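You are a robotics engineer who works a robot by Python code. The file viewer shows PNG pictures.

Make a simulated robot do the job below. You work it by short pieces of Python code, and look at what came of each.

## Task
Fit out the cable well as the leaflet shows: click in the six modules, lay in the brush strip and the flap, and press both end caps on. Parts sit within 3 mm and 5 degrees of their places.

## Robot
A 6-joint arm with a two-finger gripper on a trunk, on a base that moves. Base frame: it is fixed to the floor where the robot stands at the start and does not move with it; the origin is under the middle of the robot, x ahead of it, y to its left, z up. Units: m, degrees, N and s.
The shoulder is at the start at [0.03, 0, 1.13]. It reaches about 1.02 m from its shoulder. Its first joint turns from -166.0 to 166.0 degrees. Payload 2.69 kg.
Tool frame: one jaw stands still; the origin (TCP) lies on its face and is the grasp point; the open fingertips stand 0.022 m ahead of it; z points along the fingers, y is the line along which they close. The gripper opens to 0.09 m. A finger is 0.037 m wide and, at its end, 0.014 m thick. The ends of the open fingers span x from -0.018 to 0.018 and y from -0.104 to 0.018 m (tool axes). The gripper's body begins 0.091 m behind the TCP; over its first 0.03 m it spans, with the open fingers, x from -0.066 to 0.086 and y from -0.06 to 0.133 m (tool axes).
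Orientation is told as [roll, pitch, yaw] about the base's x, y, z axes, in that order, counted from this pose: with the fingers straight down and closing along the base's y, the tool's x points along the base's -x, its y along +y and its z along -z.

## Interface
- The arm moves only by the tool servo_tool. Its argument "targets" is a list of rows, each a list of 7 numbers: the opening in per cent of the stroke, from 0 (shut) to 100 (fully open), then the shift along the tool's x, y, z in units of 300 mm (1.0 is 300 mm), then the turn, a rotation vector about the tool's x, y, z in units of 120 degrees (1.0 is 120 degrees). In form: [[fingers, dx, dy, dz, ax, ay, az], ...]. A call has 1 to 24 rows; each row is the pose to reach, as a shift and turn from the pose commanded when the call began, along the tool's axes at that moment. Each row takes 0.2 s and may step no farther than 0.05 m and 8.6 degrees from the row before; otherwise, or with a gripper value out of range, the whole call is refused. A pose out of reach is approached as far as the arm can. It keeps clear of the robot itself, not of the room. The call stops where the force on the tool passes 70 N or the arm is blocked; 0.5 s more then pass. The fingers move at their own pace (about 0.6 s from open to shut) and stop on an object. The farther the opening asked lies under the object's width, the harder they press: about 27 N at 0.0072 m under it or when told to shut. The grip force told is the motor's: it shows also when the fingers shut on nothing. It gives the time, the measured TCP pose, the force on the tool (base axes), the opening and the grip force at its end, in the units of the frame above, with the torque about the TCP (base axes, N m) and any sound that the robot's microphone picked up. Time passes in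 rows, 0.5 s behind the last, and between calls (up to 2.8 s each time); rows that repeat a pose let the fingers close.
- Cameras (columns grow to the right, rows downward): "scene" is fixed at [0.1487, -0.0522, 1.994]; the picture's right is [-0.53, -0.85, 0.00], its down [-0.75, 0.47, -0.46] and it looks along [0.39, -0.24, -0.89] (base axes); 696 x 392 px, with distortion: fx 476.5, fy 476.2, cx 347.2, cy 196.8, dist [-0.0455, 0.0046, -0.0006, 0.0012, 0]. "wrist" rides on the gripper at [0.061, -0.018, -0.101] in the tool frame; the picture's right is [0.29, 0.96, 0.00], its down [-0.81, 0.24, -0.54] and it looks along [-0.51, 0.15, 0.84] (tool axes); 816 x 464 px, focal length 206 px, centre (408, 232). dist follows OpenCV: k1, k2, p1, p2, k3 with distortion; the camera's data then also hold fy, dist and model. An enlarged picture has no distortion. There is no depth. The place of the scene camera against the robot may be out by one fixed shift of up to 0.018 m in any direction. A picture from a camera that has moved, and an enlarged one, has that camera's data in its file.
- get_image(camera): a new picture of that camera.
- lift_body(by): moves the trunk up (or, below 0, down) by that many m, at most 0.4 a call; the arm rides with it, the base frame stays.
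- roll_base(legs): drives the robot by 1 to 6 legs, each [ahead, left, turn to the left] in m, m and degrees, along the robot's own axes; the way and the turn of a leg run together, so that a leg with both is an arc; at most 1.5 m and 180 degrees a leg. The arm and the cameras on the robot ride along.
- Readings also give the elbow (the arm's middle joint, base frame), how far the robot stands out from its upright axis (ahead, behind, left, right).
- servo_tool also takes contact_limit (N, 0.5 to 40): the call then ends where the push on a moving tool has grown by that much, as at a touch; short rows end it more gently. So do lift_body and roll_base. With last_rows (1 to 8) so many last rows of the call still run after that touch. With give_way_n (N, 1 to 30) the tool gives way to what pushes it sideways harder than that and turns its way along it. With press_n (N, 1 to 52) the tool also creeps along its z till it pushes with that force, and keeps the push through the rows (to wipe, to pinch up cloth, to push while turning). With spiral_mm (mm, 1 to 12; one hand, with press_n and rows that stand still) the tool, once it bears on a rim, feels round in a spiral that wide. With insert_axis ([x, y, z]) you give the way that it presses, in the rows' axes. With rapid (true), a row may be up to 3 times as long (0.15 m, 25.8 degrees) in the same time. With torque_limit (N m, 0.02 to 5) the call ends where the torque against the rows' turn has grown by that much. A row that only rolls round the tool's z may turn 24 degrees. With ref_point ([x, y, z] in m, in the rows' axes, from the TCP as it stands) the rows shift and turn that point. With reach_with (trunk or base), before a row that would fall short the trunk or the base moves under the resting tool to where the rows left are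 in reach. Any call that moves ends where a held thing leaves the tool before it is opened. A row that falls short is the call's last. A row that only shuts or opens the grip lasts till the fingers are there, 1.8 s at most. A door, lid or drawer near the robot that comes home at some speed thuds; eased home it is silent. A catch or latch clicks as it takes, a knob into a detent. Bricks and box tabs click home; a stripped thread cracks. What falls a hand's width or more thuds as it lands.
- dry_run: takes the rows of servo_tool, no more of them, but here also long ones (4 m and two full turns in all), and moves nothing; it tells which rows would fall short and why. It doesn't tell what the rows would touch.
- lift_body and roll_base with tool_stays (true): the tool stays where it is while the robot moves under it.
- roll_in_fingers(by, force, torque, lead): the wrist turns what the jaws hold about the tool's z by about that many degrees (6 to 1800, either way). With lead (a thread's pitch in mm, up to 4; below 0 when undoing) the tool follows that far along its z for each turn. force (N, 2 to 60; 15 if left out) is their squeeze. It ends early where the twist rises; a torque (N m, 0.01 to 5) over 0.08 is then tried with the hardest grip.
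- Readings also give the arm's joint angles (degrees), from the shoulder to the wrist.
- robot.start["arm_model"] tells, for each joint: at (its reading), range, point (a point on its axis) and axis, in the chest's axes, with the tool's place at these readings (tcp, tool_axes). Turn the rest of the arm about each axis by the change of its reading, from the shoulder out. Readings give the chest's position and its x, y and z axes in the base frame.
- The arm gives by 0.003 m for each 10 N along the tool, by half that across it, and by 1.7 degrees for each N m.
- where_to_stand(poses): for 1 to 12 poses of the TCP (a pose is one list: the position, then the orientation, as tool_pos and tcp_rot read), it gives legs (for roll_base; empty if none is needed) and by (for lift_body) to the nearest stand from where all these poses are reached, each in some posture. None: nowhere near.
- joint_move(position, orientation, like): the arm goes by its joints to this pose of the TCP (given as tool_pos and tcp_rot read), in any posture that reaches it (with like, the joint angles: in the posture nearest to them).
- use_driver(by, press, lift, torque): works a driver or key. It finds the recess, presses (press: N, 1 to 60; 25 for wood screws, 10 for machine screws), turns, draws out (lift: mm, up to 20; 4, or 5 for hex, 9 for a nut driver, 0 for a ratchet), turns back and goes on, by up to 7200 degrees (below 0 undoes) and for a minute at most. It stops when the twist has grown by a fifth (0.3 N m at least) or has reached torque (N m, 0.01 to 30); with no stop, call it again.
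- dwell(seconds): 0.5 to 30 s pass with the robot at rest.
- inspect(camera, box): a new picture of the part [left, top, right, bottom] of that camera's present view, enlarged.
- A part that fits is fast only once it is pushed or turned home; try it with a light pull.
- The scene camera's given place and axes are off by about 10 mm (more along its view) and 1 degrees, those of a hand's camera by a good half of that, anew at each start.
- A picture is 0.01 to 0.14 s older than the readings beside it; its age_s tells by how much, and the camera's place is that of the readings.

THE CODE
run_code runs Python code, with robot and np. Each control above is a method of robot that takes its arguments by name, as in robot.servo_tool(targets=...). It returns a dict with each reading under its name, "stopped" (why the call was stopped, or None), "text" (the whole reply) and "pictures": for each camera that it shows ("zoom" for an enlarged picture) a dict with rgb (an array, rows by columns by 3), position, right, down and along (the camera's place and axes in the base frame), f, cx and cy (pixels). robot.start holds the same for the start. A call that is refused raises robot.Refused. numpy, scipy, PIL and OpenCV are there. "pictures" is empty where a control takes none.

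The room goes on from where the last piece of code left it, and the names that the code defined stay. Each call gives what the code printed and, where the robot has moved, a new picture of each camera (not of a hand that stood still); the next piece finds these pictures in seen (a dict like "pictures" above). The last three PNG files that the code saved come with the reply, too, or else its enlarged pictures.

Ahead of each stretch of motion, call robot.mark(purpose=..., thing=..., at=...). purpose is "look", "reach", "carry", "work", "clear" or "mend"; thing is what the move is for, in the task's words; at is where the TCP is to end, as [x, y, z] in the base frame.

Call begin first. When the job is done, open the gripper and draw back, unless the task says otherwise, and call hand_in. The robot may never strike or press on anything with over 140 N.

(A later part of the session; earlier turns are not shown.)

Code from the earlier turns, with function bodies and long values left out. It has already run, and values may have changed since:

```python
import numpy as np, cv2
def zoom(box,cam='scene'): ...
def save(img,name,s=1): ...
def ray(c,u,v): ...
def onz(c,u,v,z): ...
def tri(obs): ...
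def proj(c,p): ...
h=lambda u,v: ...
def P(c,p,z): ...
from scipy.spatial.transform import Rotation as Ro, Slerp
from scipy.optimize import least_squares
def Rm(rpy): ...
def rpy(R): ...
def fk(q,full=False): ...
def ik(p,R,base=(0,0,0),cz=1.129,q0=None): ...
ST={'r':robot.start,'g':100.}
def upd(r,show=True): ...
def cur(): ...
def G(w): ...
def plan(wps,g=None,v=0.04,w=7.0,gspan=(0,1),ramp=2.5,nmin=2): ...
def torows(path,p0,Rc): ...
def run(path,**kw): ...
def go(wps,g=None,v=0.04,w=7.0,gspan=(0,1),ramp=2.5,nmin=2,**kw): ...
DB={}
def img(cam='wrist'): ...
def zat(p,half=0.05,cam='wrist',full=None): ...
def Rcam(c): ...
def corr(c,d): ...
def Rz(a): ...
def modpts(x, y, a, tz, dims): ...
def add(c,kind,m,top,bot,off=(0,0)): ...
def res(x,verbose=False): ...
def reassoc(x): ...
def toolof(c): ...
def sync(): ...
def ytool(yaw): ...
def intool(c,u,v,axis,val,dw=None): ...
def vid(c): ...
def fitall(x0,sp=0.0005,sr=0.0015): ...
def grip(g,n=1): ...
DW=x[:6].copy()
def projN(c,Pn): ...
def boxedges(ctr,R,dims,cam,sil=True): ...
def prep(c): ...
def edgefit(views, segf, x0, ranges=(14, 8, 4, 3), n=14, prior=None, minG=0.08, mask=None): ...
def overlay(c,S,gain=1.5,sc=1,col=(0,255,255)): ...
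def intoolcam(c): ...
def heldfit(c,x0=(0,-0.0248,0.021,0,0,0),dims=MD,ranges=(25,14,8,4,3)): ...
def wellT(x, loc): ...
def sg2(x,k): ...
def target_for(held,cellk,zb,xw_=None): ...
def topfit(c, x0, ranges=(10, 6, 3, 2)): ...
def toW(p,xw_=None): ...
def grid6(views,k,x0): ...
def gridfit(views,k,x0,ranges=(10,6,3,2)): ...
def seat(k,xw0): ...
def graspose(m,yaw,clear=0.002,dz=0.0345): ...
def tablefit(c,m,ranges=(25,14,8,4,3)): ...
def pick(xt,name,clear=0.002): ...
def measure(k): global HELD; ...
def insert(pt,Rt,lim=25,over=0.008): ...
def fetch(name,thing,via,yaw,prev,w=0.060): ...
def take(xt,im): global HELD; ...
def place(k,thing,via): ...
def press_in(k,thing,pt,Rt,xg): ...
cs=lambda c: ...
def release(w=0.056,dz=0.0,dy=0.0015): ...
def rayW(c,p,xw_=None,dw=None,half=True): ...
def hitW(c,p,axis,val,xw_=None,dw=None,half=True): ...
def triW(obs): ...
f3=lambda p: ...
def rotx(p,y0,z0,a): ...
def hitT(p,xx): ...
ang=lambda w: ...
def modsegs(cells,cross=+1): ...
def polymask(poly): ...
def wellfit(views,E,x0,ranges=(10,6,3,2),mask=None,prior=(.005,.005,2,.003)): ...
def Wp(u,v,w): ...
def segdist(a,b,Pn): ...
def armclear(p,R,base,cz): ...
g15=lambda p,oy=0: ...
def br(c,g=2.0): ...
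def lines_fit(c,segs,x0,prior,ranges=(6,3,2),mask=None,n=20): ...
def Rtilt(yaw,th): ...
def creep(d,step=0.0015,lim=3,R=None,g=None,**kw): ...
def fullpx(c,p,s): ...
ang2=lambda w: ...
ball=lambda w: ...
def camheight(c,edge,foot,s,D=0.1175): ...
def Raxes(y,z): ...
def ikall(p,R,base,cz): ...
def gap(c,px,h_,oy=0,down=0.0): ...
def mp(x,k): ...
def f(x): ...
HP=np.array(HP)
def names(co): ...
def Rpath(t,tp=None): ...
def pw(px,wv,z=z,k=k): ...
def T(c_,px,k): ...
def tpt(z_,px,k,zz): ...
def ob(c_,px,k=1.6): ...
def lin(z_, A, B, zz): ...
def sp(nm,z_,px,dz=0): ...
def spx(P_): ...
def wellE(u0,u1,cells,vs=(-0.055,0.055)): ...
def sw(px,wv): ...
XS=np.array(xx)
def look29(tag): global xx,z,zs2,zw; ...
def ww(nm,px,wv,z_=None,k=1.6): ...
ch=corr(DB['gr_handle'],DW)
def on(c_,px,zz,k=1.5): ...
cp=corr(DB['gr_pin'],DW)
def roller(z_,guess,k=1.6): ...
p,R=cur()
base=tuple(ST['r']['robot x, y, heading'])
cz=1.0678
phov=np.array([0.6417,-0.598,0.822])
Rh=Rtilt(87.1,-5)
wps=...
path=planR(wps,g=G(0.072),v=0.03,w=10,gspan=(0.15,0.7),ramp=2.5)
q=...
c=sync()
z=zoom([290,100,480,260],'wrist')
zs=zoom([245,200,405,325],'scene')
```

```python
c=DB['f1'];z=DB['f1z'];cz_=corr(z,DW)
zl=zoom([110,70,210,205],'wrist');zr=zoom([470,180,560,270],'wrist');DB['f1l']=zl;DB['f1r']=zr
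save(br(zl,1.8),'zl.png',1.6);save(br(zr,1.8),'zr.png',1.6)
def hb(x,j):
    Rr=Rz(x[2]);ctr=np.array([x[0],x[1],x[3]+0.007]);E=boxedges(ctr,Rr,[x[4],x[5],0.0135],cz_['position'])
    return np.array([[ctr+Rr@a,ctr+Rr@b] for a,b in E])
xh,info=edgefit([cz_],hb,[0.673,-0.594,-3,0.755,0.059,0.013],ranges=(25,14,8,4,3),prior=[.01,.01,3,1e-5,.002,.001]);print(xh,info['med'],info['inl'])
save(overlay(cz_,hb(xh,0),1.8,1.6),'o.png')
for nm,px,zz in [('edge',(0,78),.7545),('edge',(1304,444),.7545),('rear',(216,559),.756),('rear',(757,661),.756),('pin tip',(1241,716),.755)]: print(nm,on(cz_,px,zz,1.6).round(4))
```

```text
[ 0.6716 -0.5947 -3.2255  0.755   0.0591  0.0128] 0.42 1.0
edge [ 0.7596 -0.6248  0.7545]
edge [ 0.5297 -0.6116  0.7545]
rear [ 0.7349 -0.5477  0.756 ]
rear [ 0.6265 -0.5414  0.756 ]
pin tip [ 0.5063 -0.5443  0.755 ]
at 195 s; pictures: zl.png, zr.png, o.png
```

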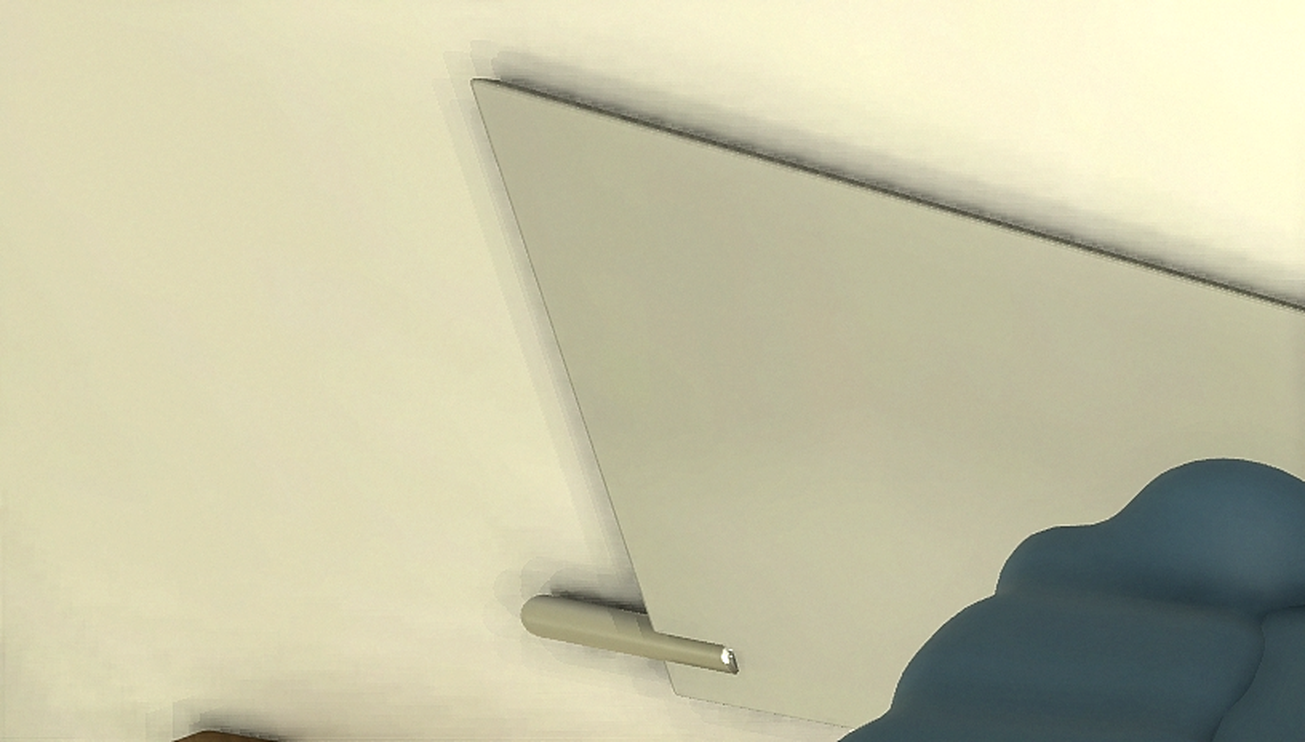

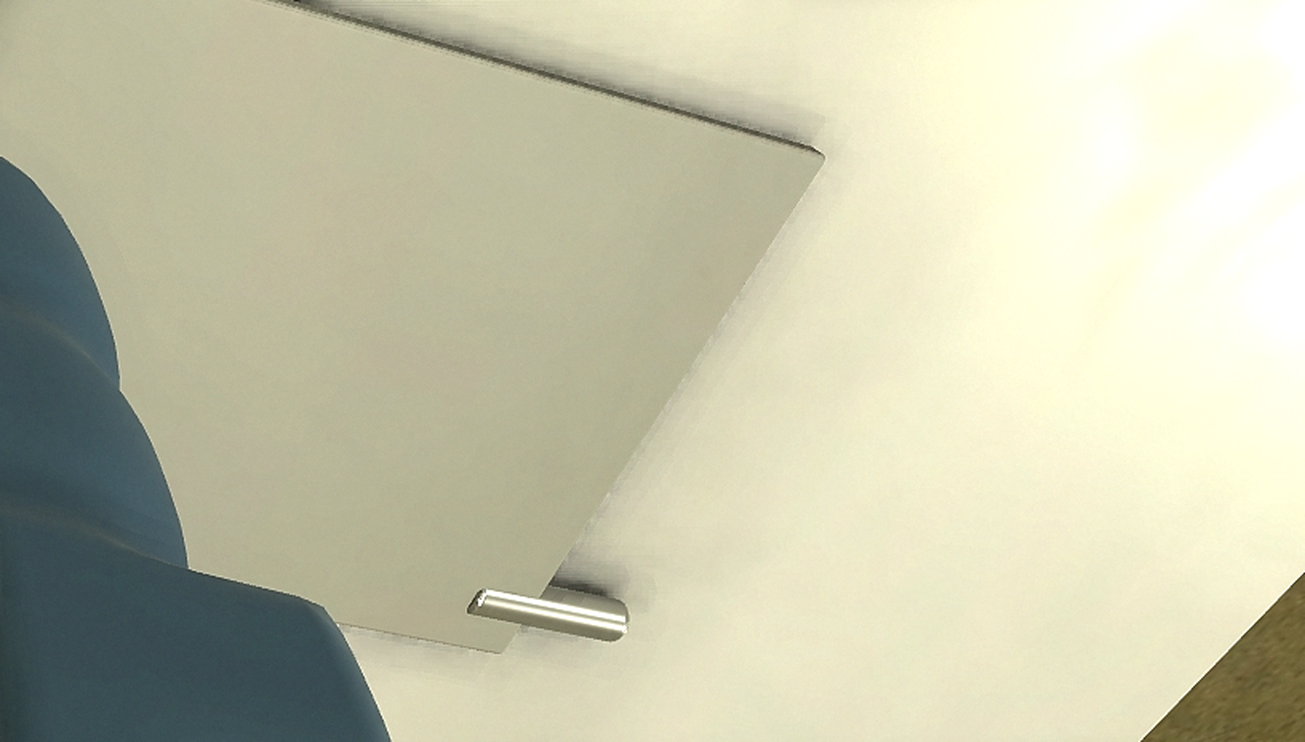

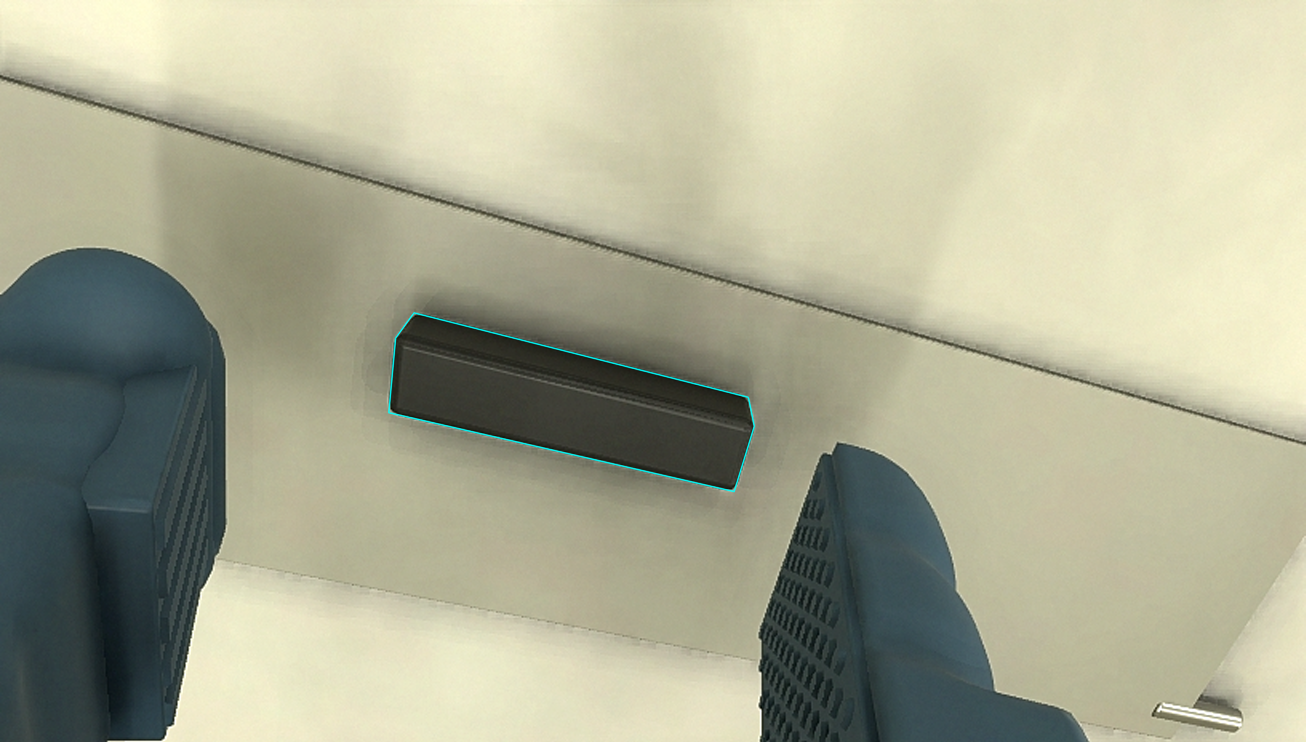

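```python
cl_=corr(zl,DW);cr_=corr(zr,DW)
F={}
for nm,c_2,px,zz in [('FL',cl_,(471,81),.7545),('RL',cl_,(676,694),.7563),('pinL',cl_,(520,616),.755),('pinLa',cl_,(600,604),.755),('pinLb',cl_,(600,648),.755),('FR',cr_,(826,157),.7545),('RR',cr_,(501,653),.7563),('pinR',cr_,(629,619),.755),('pinRa',cr_,(590,594),.755),('pinRb',cr_,(590,636),.755)]:
    F[nm]=on(c_2,px,zz,1.6);print(nm,(Rz(-xh[2])@(F[nm]-[xh[0],xh[1],0])).round(4))
for tag,z_,px,rr,w_ in [('f1',DB['f1z'],(92,368),120,0.0718),('s23',DB['s23z'],(377,393),58,0.0385),('s24',DB['s24z'],(452,262),72,0.0334),('s26',DB['s26z'],(534,288),71,0.0196)]:
    print(tag,w_,[intool(z_,px[0]/1.6,px[1]/1.6,0,x_).round(4) for x_ in (0.008,0.010,0.012)],[intool(z_,px[0]/1.6,px[1]/1.6,1,0.003-w_-0.009).round(4)])
```

```text
FL [ 0.1523 -0.0247  0.7545]
RL [0.1523 0.0498 0.7563]
pinL [0.1689 0.0427 0.755 ]
pinLa [0.1587 0.0382 0.755 ]
pinLb [0.1608 0.0454 0.755 ]
FR [-0.1531 -0.0246  0.7545]
RR [-0.1529  0.0504  0.7563]
pinR [-0.169   0.0419  0.755 ]
pinRa [-0.161   0.0391  0.755 ]
pinRb [-0.1651  0.0458  0.755 ]
f1 0.0718 [array([ 0.008 , -0.0829,  0.0032]), array([ 0.01  , -0.0806, -0.0007]), array([ 0.012 , -0.0783, -0.0047])] [array([ 0.0124, -0.0778, -0.0055])]
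s23 0.0385 [array([ 0.008 , -0.0502,  0.017 ]), array([ 0.01  , -0.0491,  0.0125]), array([ 0.012, -0.048,  0.008])] [array([ 0.0184, -0.0445, -0.0062])]
s24 0.0334 [array([ 0.008 , -0.0439,  0.0158]), array([ 0.01  , -0.043 ,  0.0113]), array([ 0.012 , -0.0422,  0.0069])] [array([ 0.0185, -0.0394, -0.0073])]
s26 0.0196 [array([ 0.008 , -0.0302,  0.0141]), array([ 0.01  , -0.0299,  0.0098]), array([ 0.012 , -0.0296,  0.0054])] [array([ 0.0348, -0.0256, -0.0443])]
at 195 s; pictures: none, as the robot has not moved
```

```python
cc=intoolcam(DB['f1z']);o_=cc['position']
def slope(z_,px,k=1.6):
    a=intool(z_,px[0]/k,px[1]/k,2,0.01);return (a[1]-o_[1])/(a[2]-o_[2]),a
for tag,z_,pxs,w_ in [('f1',DB['f1z'],[(226,365),(226,440),(226,520),(206,400),(180,640)],0.0718),('s23',DB['s23z'],[(437,400),(432,470)],0.0385),('s24',DB['s24z'],[(523,265),(512,350)],0.0334)]:
    for px in pxs:
        s_,a=slope(z_,px);out=[]
        for y0 in (0.002,0.0035):
            r_=0.007;yc=y0-w_-r_
            # ray: y=o_y+s(z-o_z); centre lies r*sqrt(1+s^2) to the -y side
            out.append(round(o_[2]+(yc+r_*np.hypot(1,s_)-o_[1])/s_,4))
        print(tag,px,round(s_,3),a.round(4),out)
zf=zoom([215,135,325,275],'wrist');save(br(zf,2.5),'z.png',1.6)
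zs=zoom([390,125,450,190],'scene');save(br(zs,2.0),'zs.png',1.8);DB['f1s2']=zs
```

```text
f1 (226, 365) -0.452 [ 0.0094 -0.0716  0.01  ] [np.float64(0.0045), np.float64(0.0012)]
f1 (226, 440) -0.453 [-0.0005 -0.0717  0.01  ] [np.float64(0.0044), np.float64(0.0011)]
f1 (226, 520) -0.453 [-0.012  -0.0717  0.01  ] [np.float64(0.0043), np.float64(0.0009)]
f1 (206, 400) -0.473 [ 0.0042 -0.074   0.01  ] [np.float64(-0.0004), np.float64(-0.0035)]
f1 (180, 640) -0.509 [-0.0334 -0.078   0.01  ] [np.float64(-0.0078), np.float64(-0.0108)]
s23 (437, 400) -0.15 [ 0.0129 -0.0378  0.01  ] [np.float64(0.001), np.float64(-0.009)]
s23 (432, 470) -0.139 [-0.0017 -0.0366  0.01  ] [np.float64(0.0091), np.float64(-0.0017)]
s24 (523, 265) -0.1 [ 0.0132 -0.0322  0.01  ] [np.float64(0.0014), np.float64(-0.0136)]
s24 (512, 350) -0.093 [-0.0019 -0.0314  0.01  ] [np.float64(0.0095), np.float64(-0.0066)]
at 195 s; pictures: z.png, zs.png
```

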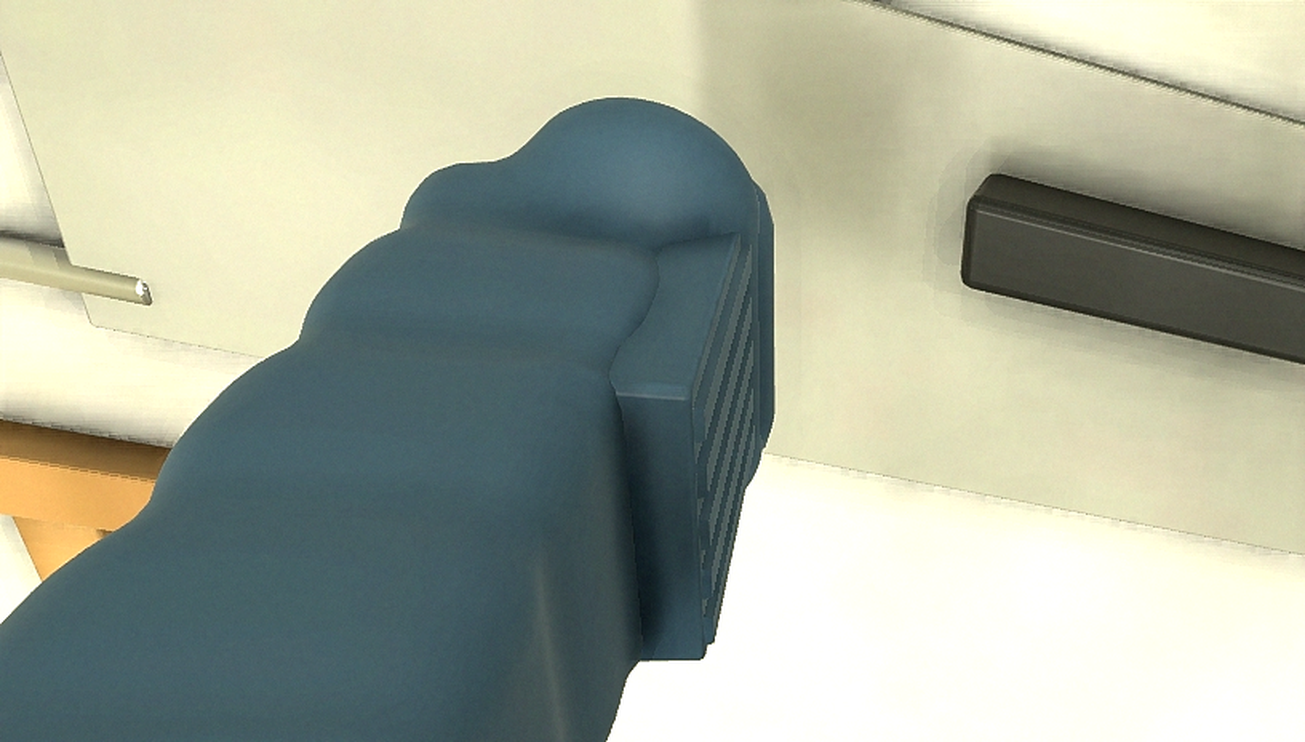

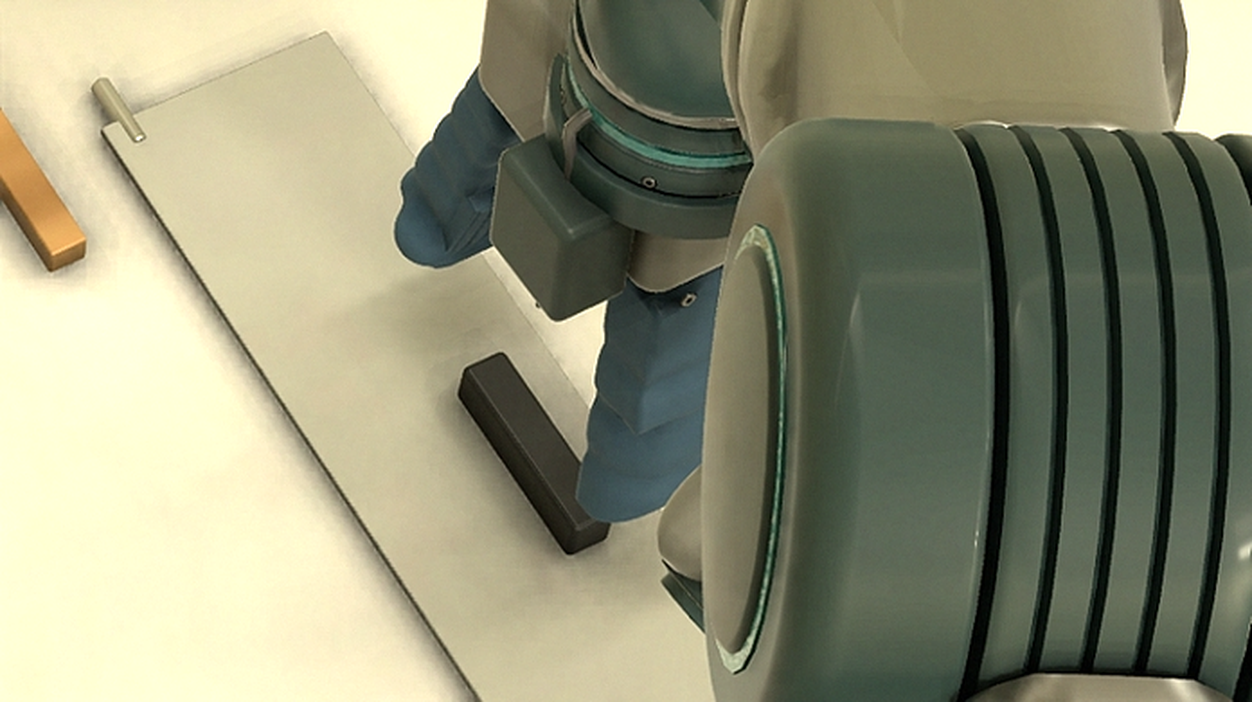

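```python
yawF=90+xh[2]
Rf=Rtilt(yawF,-7);Rv=Rm([0,0,yawF])
hc=np.array([xh[0],xh[1],0.])
pg=hc+Rv[:,1]*(0.0296-0.0045+0.002)+Rv[:,0]*0.002;pg[2]=0.780
print(pg)
robot.mark(purpose='reach',thing='flap',at=[float(x_) for x_ in pg])
r=go([(pg+[0,0,0.02],Rf),(pg+[0,0,0.0005],Rf)],v=0.011,ramp=2.2)
c=sync();DB['f2']=c;print(cur()[0],rpy(cur()[1]))
z=zoom([260,130,460,260],'wrist');DB['f2z']=z;save(br(z,2.0),'z.png',1.6)
cz_=corr(z,DW)
xh2,info=edgefit([cz_],lambda x,j:hb([*x,0.0591,0.0128],j),xh[:4],ranges=(14,8,4,3),prior=[.01,.01,3,.004]);print(xh2,info['med'],info['inl'])
zs=zoom([390,135,450,195],'scene');save(br(zs,2.0),'zs.png',1.8)
```

```text
[ 0.6444 -0.5951  0.78  ]
t 196.1 pos [0.6435, -0.5941, 0.7809] rot [6.9, 0.2, 87.0] F [0.0, 0.3, -0.8] T [0.03, -0.01, 0.01] w 0.0718 gf 0.1 stop None {}
[ 0.6446 -0.5946  0.7803] [ 7.0104  0.0352 87.0426]
[ 0.6713 -0.5954 -3.1552  0.7559] 0.61 0.82
at 196 s; pictures: scene, wrist, z.png, zs.png
```

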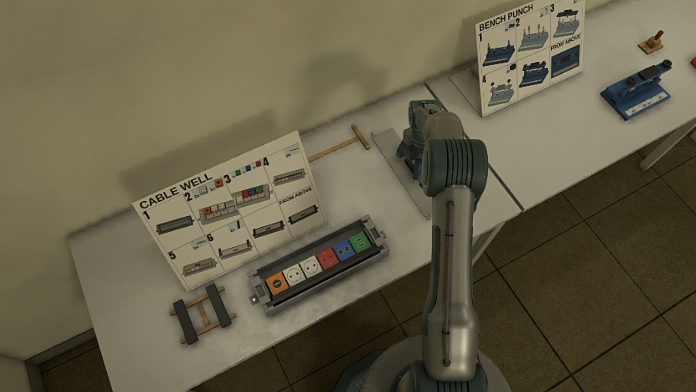

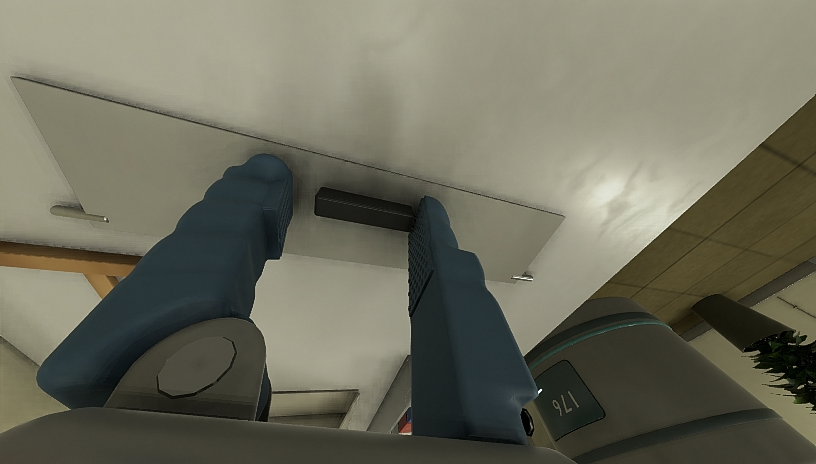

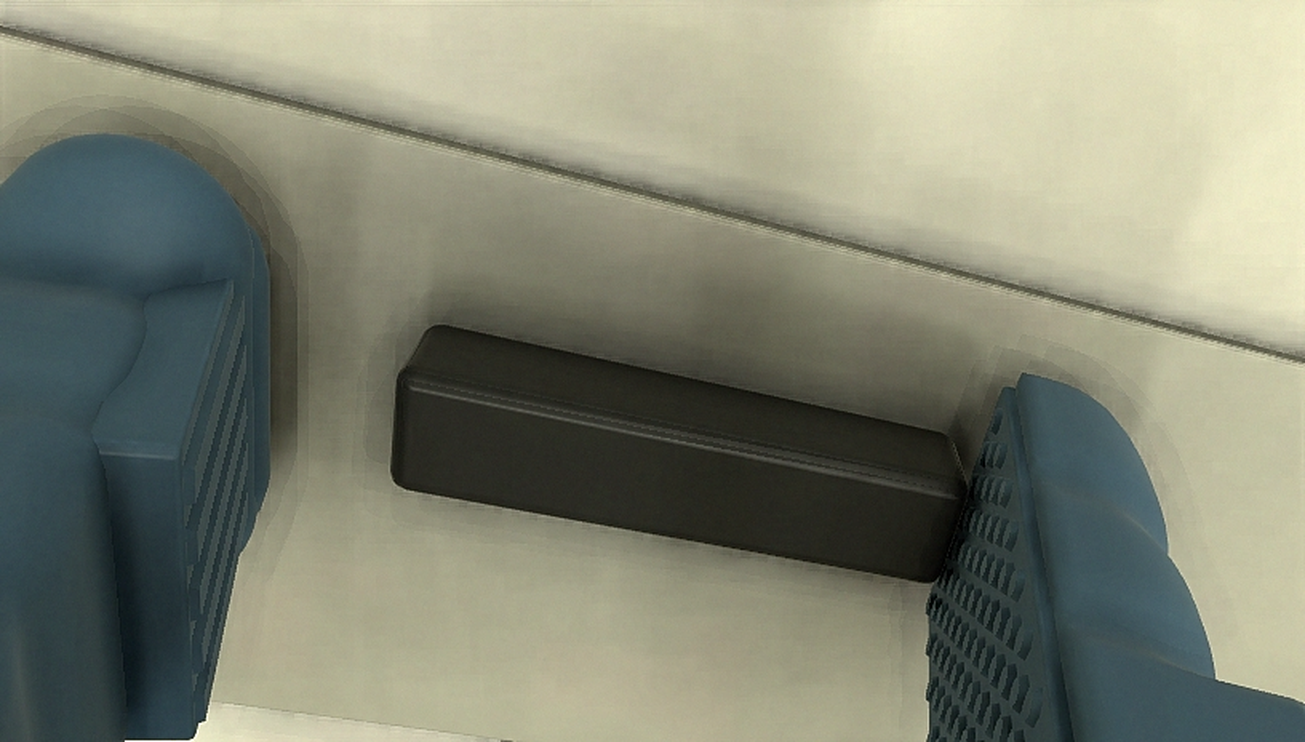

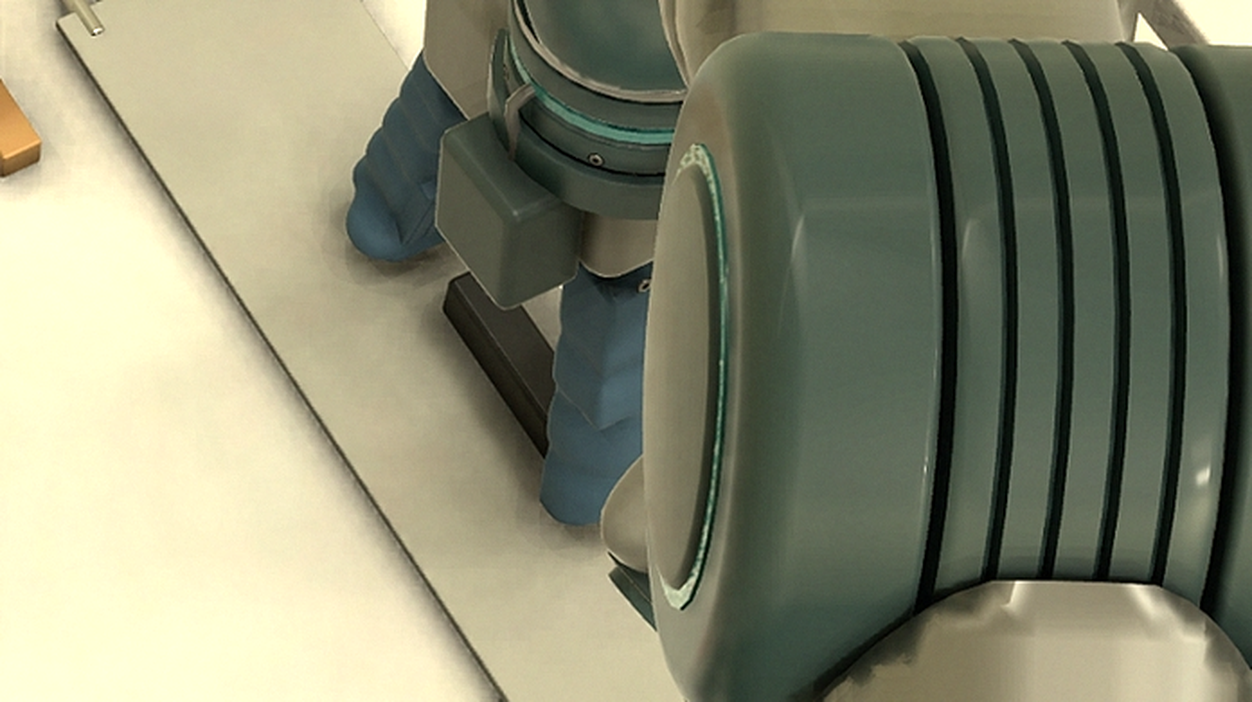

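```python
p,R=cur()
r=run([(p,R,G(w_)) for w_ in (0.067,0.063,0.059,0.055,0.0505,0.0505)])
c=sync();DB['f3']=c
z=zoom([260,130,460,260],'wrist');DB['f3z']=z;save(br(z,2.0),'z0.png',1.6)
if r['gripper_force']>15 and 0.055<r['grip_width']<0.061 and abs(r['wrist_force'][2])<6:
    p,R=cur()
    robot.mark(purpose='carry',thing='flap',at=[float(x_) for x_ in wellT(XS,[0.025,0.0,0.062])])
    r=go([(p+[0,0,0.02],R),(p+[-0.008,0,0.055],Rtilt(yawF-3,-7))],v=0.014,ramp=2.2)
    c=sync();DB['f4']=c
    z=zoom([260,130,460,260],'wrist');DB['f4z']=z;save(br(z,2.0),'z.png',1.6)
```

```text
t 197.9 pos [0.6437, -0.594, 0.7809] rot [6.9, 0.3, 87.0] F [-0.6, 1.7, 1.2] T [-0.01, -0.33, 0.13] w 0.0592 gf 26.3 stop None {}
t 199.6 pos [0.637, -0.5947, 0.8355] rot [7.2, 0.1, 83.7] F [-0.2, -0.1, -2.1] T [-0.02, 0.1, 0.02] w 0.0592 gf 26.5 stop None {}
at 200 s; pictures: scene, wrist, z0.png, z.png
```

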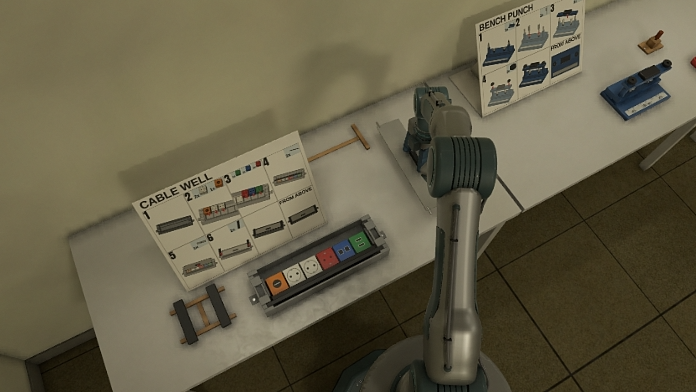

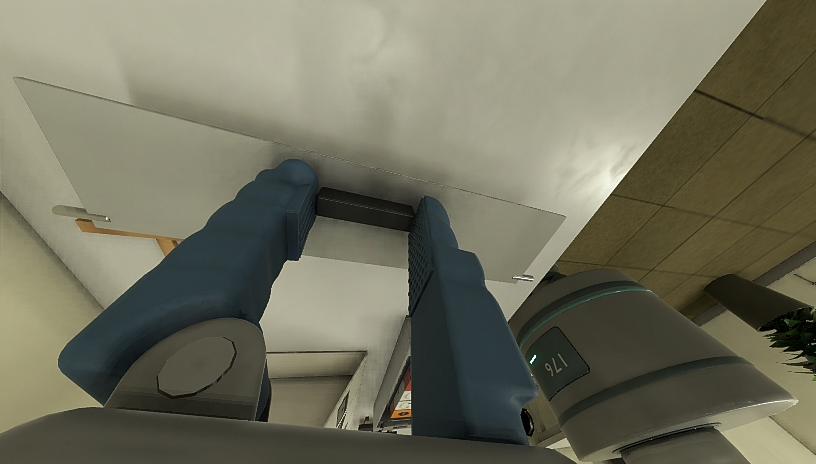

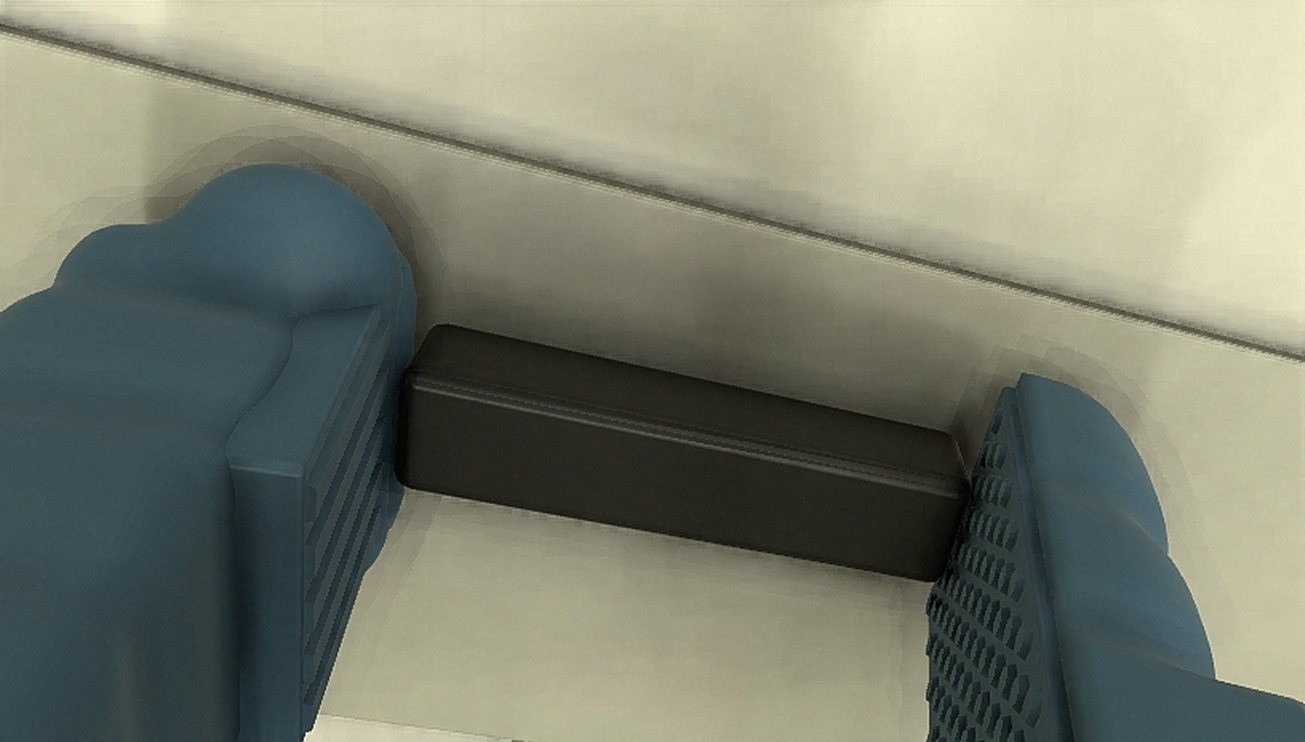

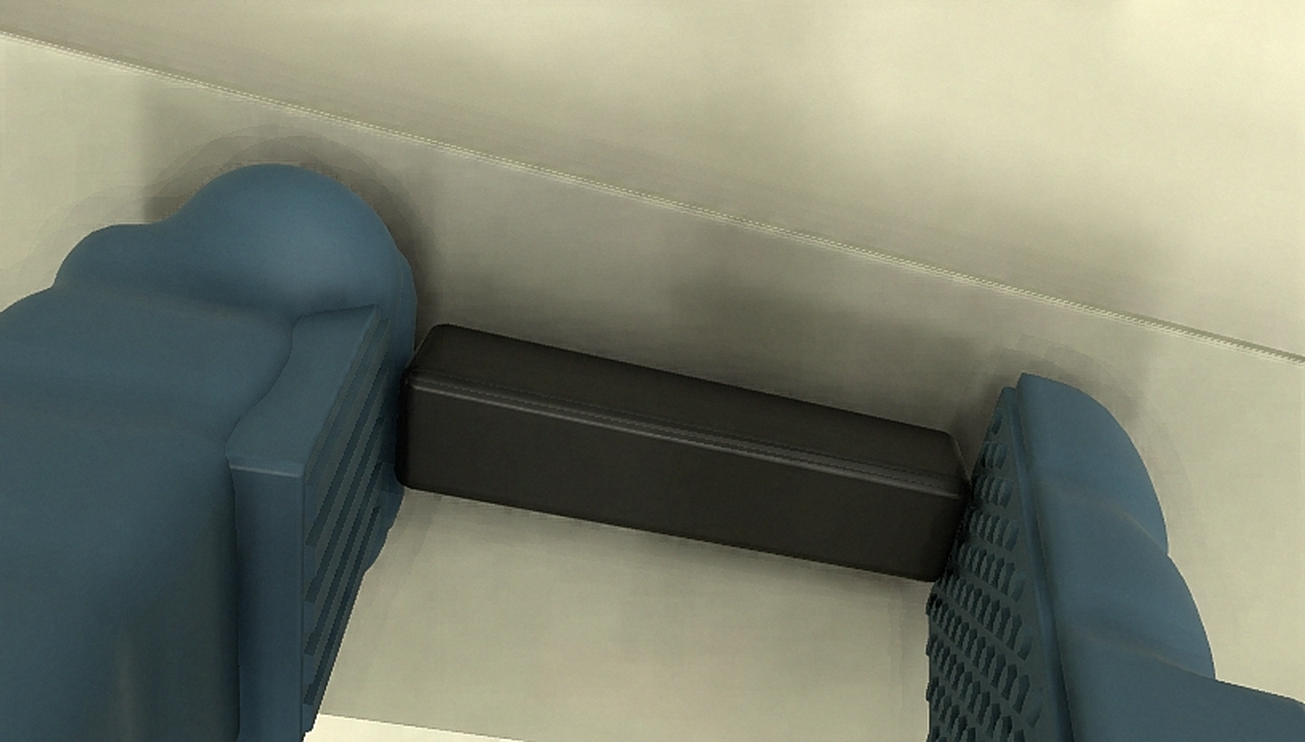

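```python
zl=zoom([0,60,130,240],'wrist');zr=zoom([495,200,585,295],'wrist');DB['f4l']=zl;DB['f4r']=zr
save(br(zl,1.8),'zl.png',1.6);save(br(zr,1.8),'zr.png',1.6)
```

```text
at 200 s; pictures: zl.png, zr.png
```

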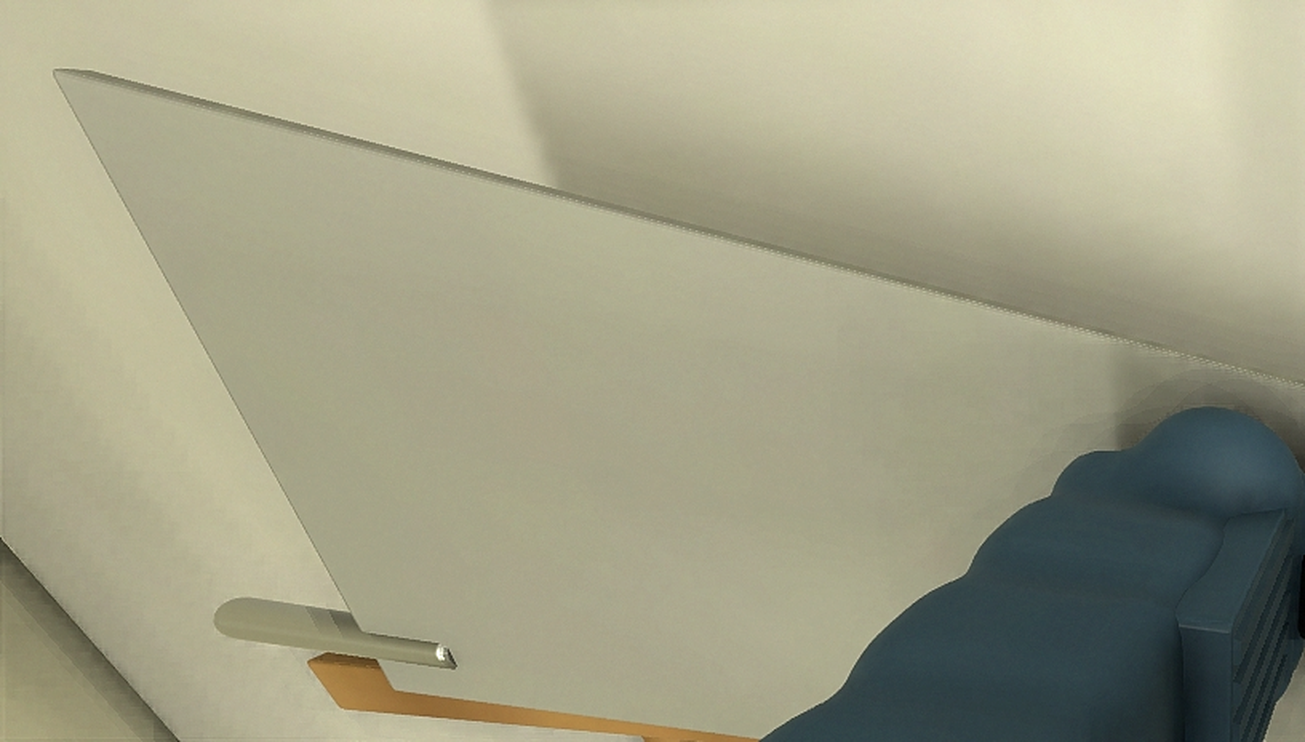

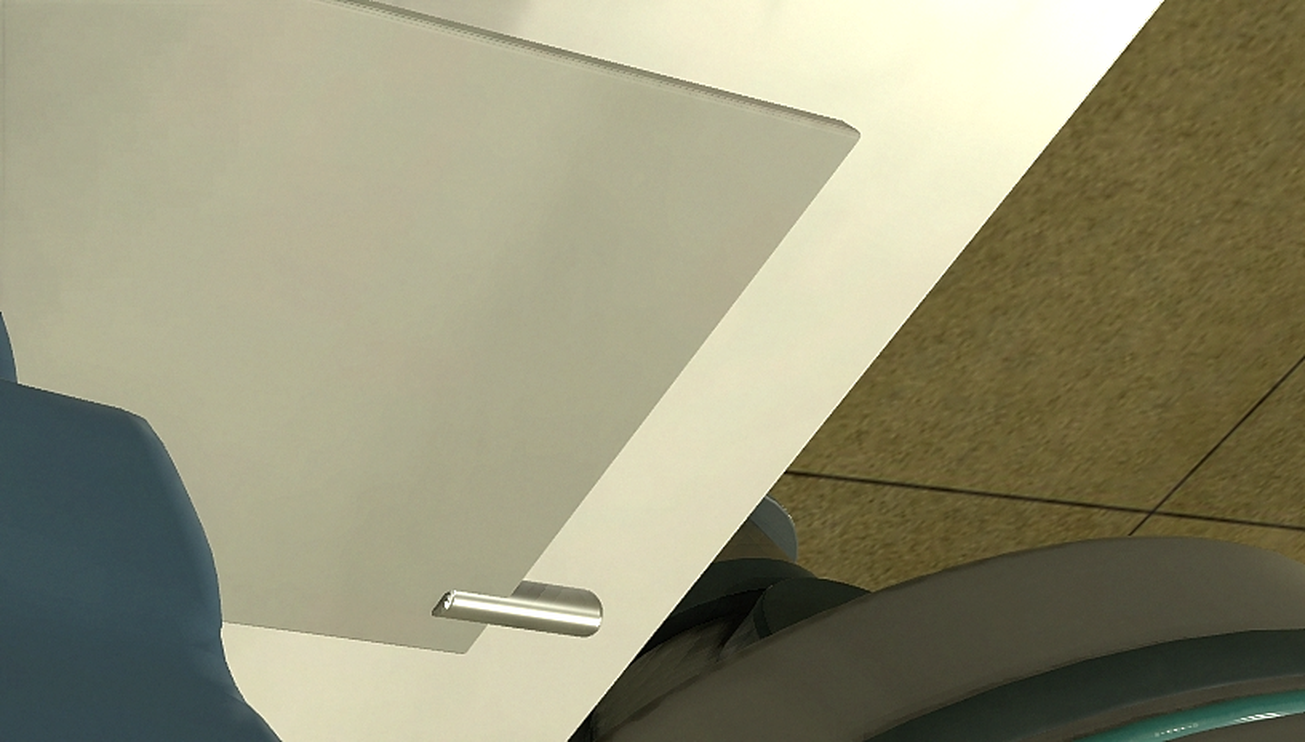

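```python
cL=intoolcam(zl);cR=intoolcam(zr)
k=1.6;px_=lambda p_:((p_[0]+.5)/k-.5,(p_[1]+.5)/k-.5)
HL=0.1527
obs=[(cL,(52,71),(-0.0247,-HL,0)),(cL,(395,690),(0.050,-HL,0)),(cR,(862,135),(-0.0247,HL,0)),(cR,(465,654),(0.050,HL,0))]
Rtf0=Rtilt(0,-7).T
def res(x):
    Rr=Ro.from_rotvec(x[3:6]).as_matrix()@Rtf0
    return np.concatenate([np.array(proj(c_2,x[:3]+Rr@np.array(P_)))-px_(q_) for c_2,q_,P_ in obs])
s_=least_squares(res,[-0.002,-0.028,0.02,0,0,0]);print(s_.x.round(4),s_.fun.round(2))
tTF=s_.x[:3];RTF=Ro.from_rotvec(s_.x[3:6]).as_matrix()@Rtf0
p,R=cur();print('flap world attitude',Ro.from_matrix(R@RTF).as_euler('xyz',degrees=True).round(2),p+R@tTF)
def inflap(c_2,q_,zz):
    o,d=ray(c_2,*px_(q_));o=RTF.T@(o-tTF);d=RTF.T@d;return o+d*(zz-o[2])/d[2]
for nm,c_2,q_,zz in [('pinR tip',cL,(213,620),0.0),('pinR a',cL,(290,604),-0.0012),('pinR b',cL,(290,647),-0.0012),('pinL tip',cR,(604,613),0.0),('pinL a',cR,(560,584),-0.0012),('pinL b',cR,(560,633),-0.0012),('pinR in',cL,(455,668),0),('pinR in',cL,(442,644),0),('pinL in',cR,(433,615),0),('pinL in',cR,(450,591),0),('bottom',cL,(90,71),-0.003),('bottom',cR,(842,121),-0.003)]: print(nm,inflap(c_2,q_,zz).round(4))
```

```text
[-0.0015 -0.0301  0.0231 -0.0039 -0.0241 -0.0003] [ 0.01  0.29 -0.24 -0.43 -0.12  0.28  0.35 -0.33]
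flap world attitude [ 0.37 -1.36 83.55] [ 0.665  -0.5961  0.8077]
pinR tip [ 0.0422 -0.1684  0.    ]
pinR a [ 0.0385 -0.1604 -0.0012]
pinR b [ 0.0459 -0.1633 -0.0012]
pinL tip [0.0406 0.1674 0.    ]
pinL a [ 0.0381  0.1598 -0.0012]
pinL b [ 0.0457  0.1651 -0.0012]
pinR in [ 0.0445 -0.1443  0.    ]
pinR in [ 0.0406 -0.1444  0.    ]
pinL in [0.0447 0.1444 0.    ]
pinL in [0.0407 0.1443 0.    ]
bottom [-0.0249 -0.153  -0.003 ]
bottom [-0.0248  0.1529 -0.003 ]
at 200 s; pictures: none, as the robot has not moved
```

```python
XS=np.array([0.5478,-0.2103,87.07,0.7552])
def flap_tool(pf,yaw,pitch_=0.):
    Rw=Rz(yaw)@Ro.from_euler('y',pitch_,degrees=True).as_matrix();Rt=Rw@RTF.T;return pf-Rt@tTF,Rt
fy=XS[2]-90
pH,RH=flap_tool(wellT(XS,[0,0.0,0.052]),fy);print(pH,rpy(RH))
wps=[flap_tool(np.array([0.63,-0.565,0.84]),52,-1),flap_tool(np.array([0.575,-0.48,0.85]),12,-.5),flap_tool(wellT(XS,[-0.12,-0.002,0.092]),fy),flap_tool(wellT(XS,[-0.02,0,0.075]),fy),(pH,RH)]
path=plan(wps,v=0.032,w=7.5,ramp=3);print(len(path))
FP=np.array([[-0.025,-0.153,-.003],[-0.025,0.153,-.003],[0.05,0.153,-.003],[0.05,-0.153,-.003],[0.042,0.169,-.005],[0.042,-0.169,-.005]])
q=np.array(ST['r']['joint angles']);ok=True
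for pp,RR,g in path:
    q,e=ik(pp,RR,base,cz,q);Wd=np.array([toW(pp+RR@(tTF+RTF@x_),XS) for x_ in FP]);m=Wd[:,0]>-0.10
    cl=(0.103+0.553*Wd[m,2]-Wd[m,1]).min() if m.any() else 9
    print(pp.round(3),q,e,'leaflet',round(cl,3),'low',Wd[:,2].min().round(3),'umax',Wd[:,0].max().round(3));ok&=(e<1e-3)and cl>0.05
if ok and len(path)<=24:
    r=run(path)
    c=sync();DB['f5']=c;print(toW(cur()[0],XS),rpy(cur()[1]))
```

```text
[ 0.5482 -0.1832  0.8338] [ 6.7794  1.3734 -2.7823]
22
[ 0.637 -0.593  0.836] [  33.3   52.6    0.    77.8   -3.6   56.2 -113.4] 0.0 leaflet 9 low 0.049 umax -0.316
[ 0.633 -0.589  0.841] [  33.3   51.6    0.    79.    -3.2   56.2 -110.1] 0.0 leaflet 9 low 0.054 umax -0.305
[ 0.628 -0.582  0.849] [  33.3   49.9    0.    81.1   -2.4   55.9 -104.4] 0.0 leaflet 9 low 0.062 umax -0.286
[ 0.621 -0.571  0.857] [ 33.1  47.8   0.   83.8  -1.4  55.3 -97.6] 0.0 leaflet 9 low 0.07 umax -0.262
[ 0.614 -0.56   0.863] [ 32.9  45.8   0.   86.7  -0.4  54.4 -90.6] 0.0 leaflet 9 low 0.077 umax -0.239
[ 0.607 -0.547  0.867] [ 32.6  44.    0.   89.7   0.6  53.1 -83.7] 0.0 leaflet 9 low 0.081 umax -0.214
[ 0.599 -0.533  0.87 ] [ 32.1  42.2   0.   92.8   1.7  51.8 -76.7] 0.0 leaflet 9 low 0.084 umax -0.191
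[ 0.592 -0.518  0.872] [ 31.5  40.3   0.   96.2   2.8  50.2 -69.6] 0.0 leaflet 9 low 0.086 umax -0.167
[ 0.584 -0.5    0.874] [ 30.7  38.4   0.   99.6   4.   48.4 -62.4] 0.0 leaflet 9 low 0.088 umax -0.145
[ 0.577 -0.482  0.876] [ 29.7  36.4   0.  103.2   5.2  46.3 -55. ] 0.0 leaflet 9 low 0.089 umax -0.122
[ 0.57  -0.461  0.877] [ 28.4  34.6   0.  106.8   6.5  44.1 -47.5] 0.0 leaflet 9 low 0.09 umax -0.101
[ 0.564 -0.437  0.876] [ 26.5  32.8   0.  110.3   7.5  42.  -42.2] 0.0 leaflet 0.105 low 0.09 umax -0.078
[ 0.556 -0.408  0.876] [ 24.   30.9   0.  114.    8.5  39.8 -37.6] 0.0 leaflet 0.107 low 0.09 umax -0.05
[ 0.549 -0.376  0.876] [ 20.9  29.2   0.  117.7   9.6  37.5 -32.5] 0.0 leaflet 0.108 low 0.089 umax -0.02
[ 0.543 -0.343  0.875] [ 17.3  27.7   0.  120.8  10.7  35.4 -27. ] 0.0 leaflet 0.108 low 0.088 umax 0.011
[ 0.54  -0.311  0.874] [ 13.5  26.7   0.  123.   11.8  33.6 -21.2] 0.0 leaflet 0.106 low 0.087 umax 0.042
[ 0.541 -0.279  0.872] [  9.4  26.4   0.  124.   12.6  32.4 -17.1] 0.0 leaflet 0.104 low 0.086 umax 0.073
[ 0.543 -0.247  0.868] [  5.1  26.7   0.  124.3  13.3  31.3 -13.5] 0.0 leaflet 0.101 low 0.081 umax 0.105
[ 0.546 -0.216  0.861] [  1.1  27.7   0.  124.2  14.   30.  -10.3] 0.0 leaflet 0.096 low 0.075 umax 0.136
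[ 0.548 -0.196  0.852] [ -1.6  29.    0.  124.   14.7  28.6  -8.4] 0.0 leaflet 0.09 low 0.065 umax 0.156
[ 0.548 -0.186  0.838] [ -2.9  30.8   0.  123.9  15.7  26.8  -8.2] 0.0 leaflet 0.083 low 0.052 umax 0.166
[ 0.548 -0.183  0.834] [ -3.3  31.5   0.  123.9  16.1  26.2  -8.2] 0.0 leaflet 0.08 low 0.047 umax 0.169
t 204.9 pos [0.5464, -0.1832, 0.8336] rot [7.0, 1.2, -2.5] F [0.1, -0.3, -1.6] T [0.09, 0.05, 0.03] w 0.0592 gf 26.1 stop None {}
[ 0.0271 -0.0015  0.0781] [ 6.9335  1.1454 -2.517 ]
at 205 s; pictures: scene, wrist
```

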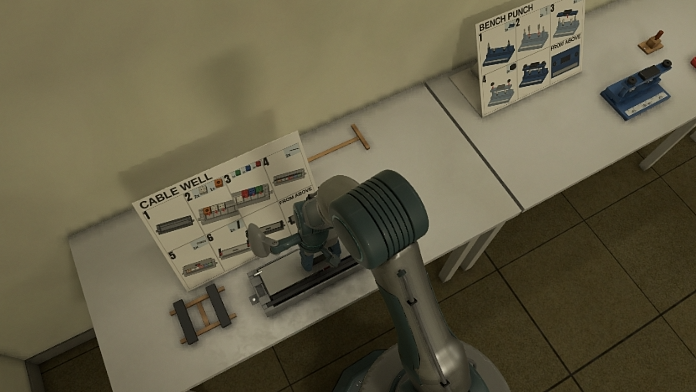

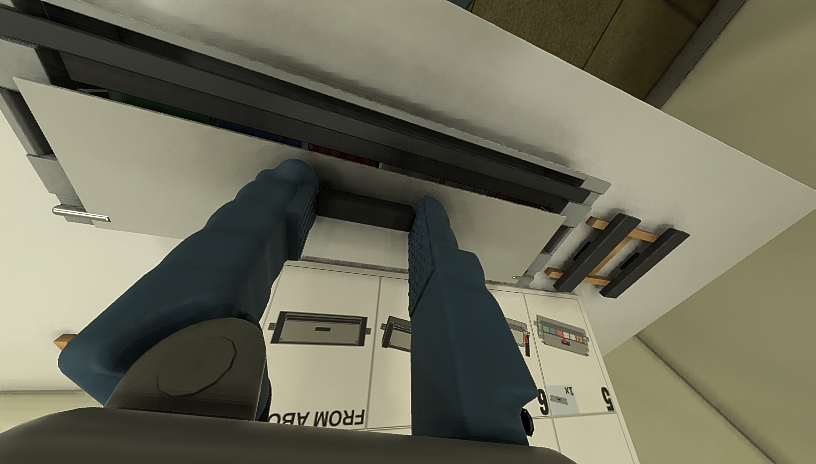

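```python
def lookF(tag):
    global zl,zr,zs
    zl=zoom([0,130,120,245],'wrist');zr=zoom([495,225,575,305],'wrist');zs=zoom([246,258,286,294],'scene')
    DB[tag+'l']=zl;DB[tag+'r']=zr;DB[tag+'s']=zs
    save(br(zl,1.8),'zl.png',1.6);save(br(zr,1.8),'zr.png',1.6);save(br(zs,1.8),'zs.png',1.8)
lookF('f5')
DB['f5caps']=zoom([540,200,700,310],'wrist');DB['f5L']=zoom([540,160,640,250],'wrist');DB['f5R']=zoom([0,0,130,130],'wrist')
```

```text
at 205 s; pictures: zl.png, zr.png, zs.png
```

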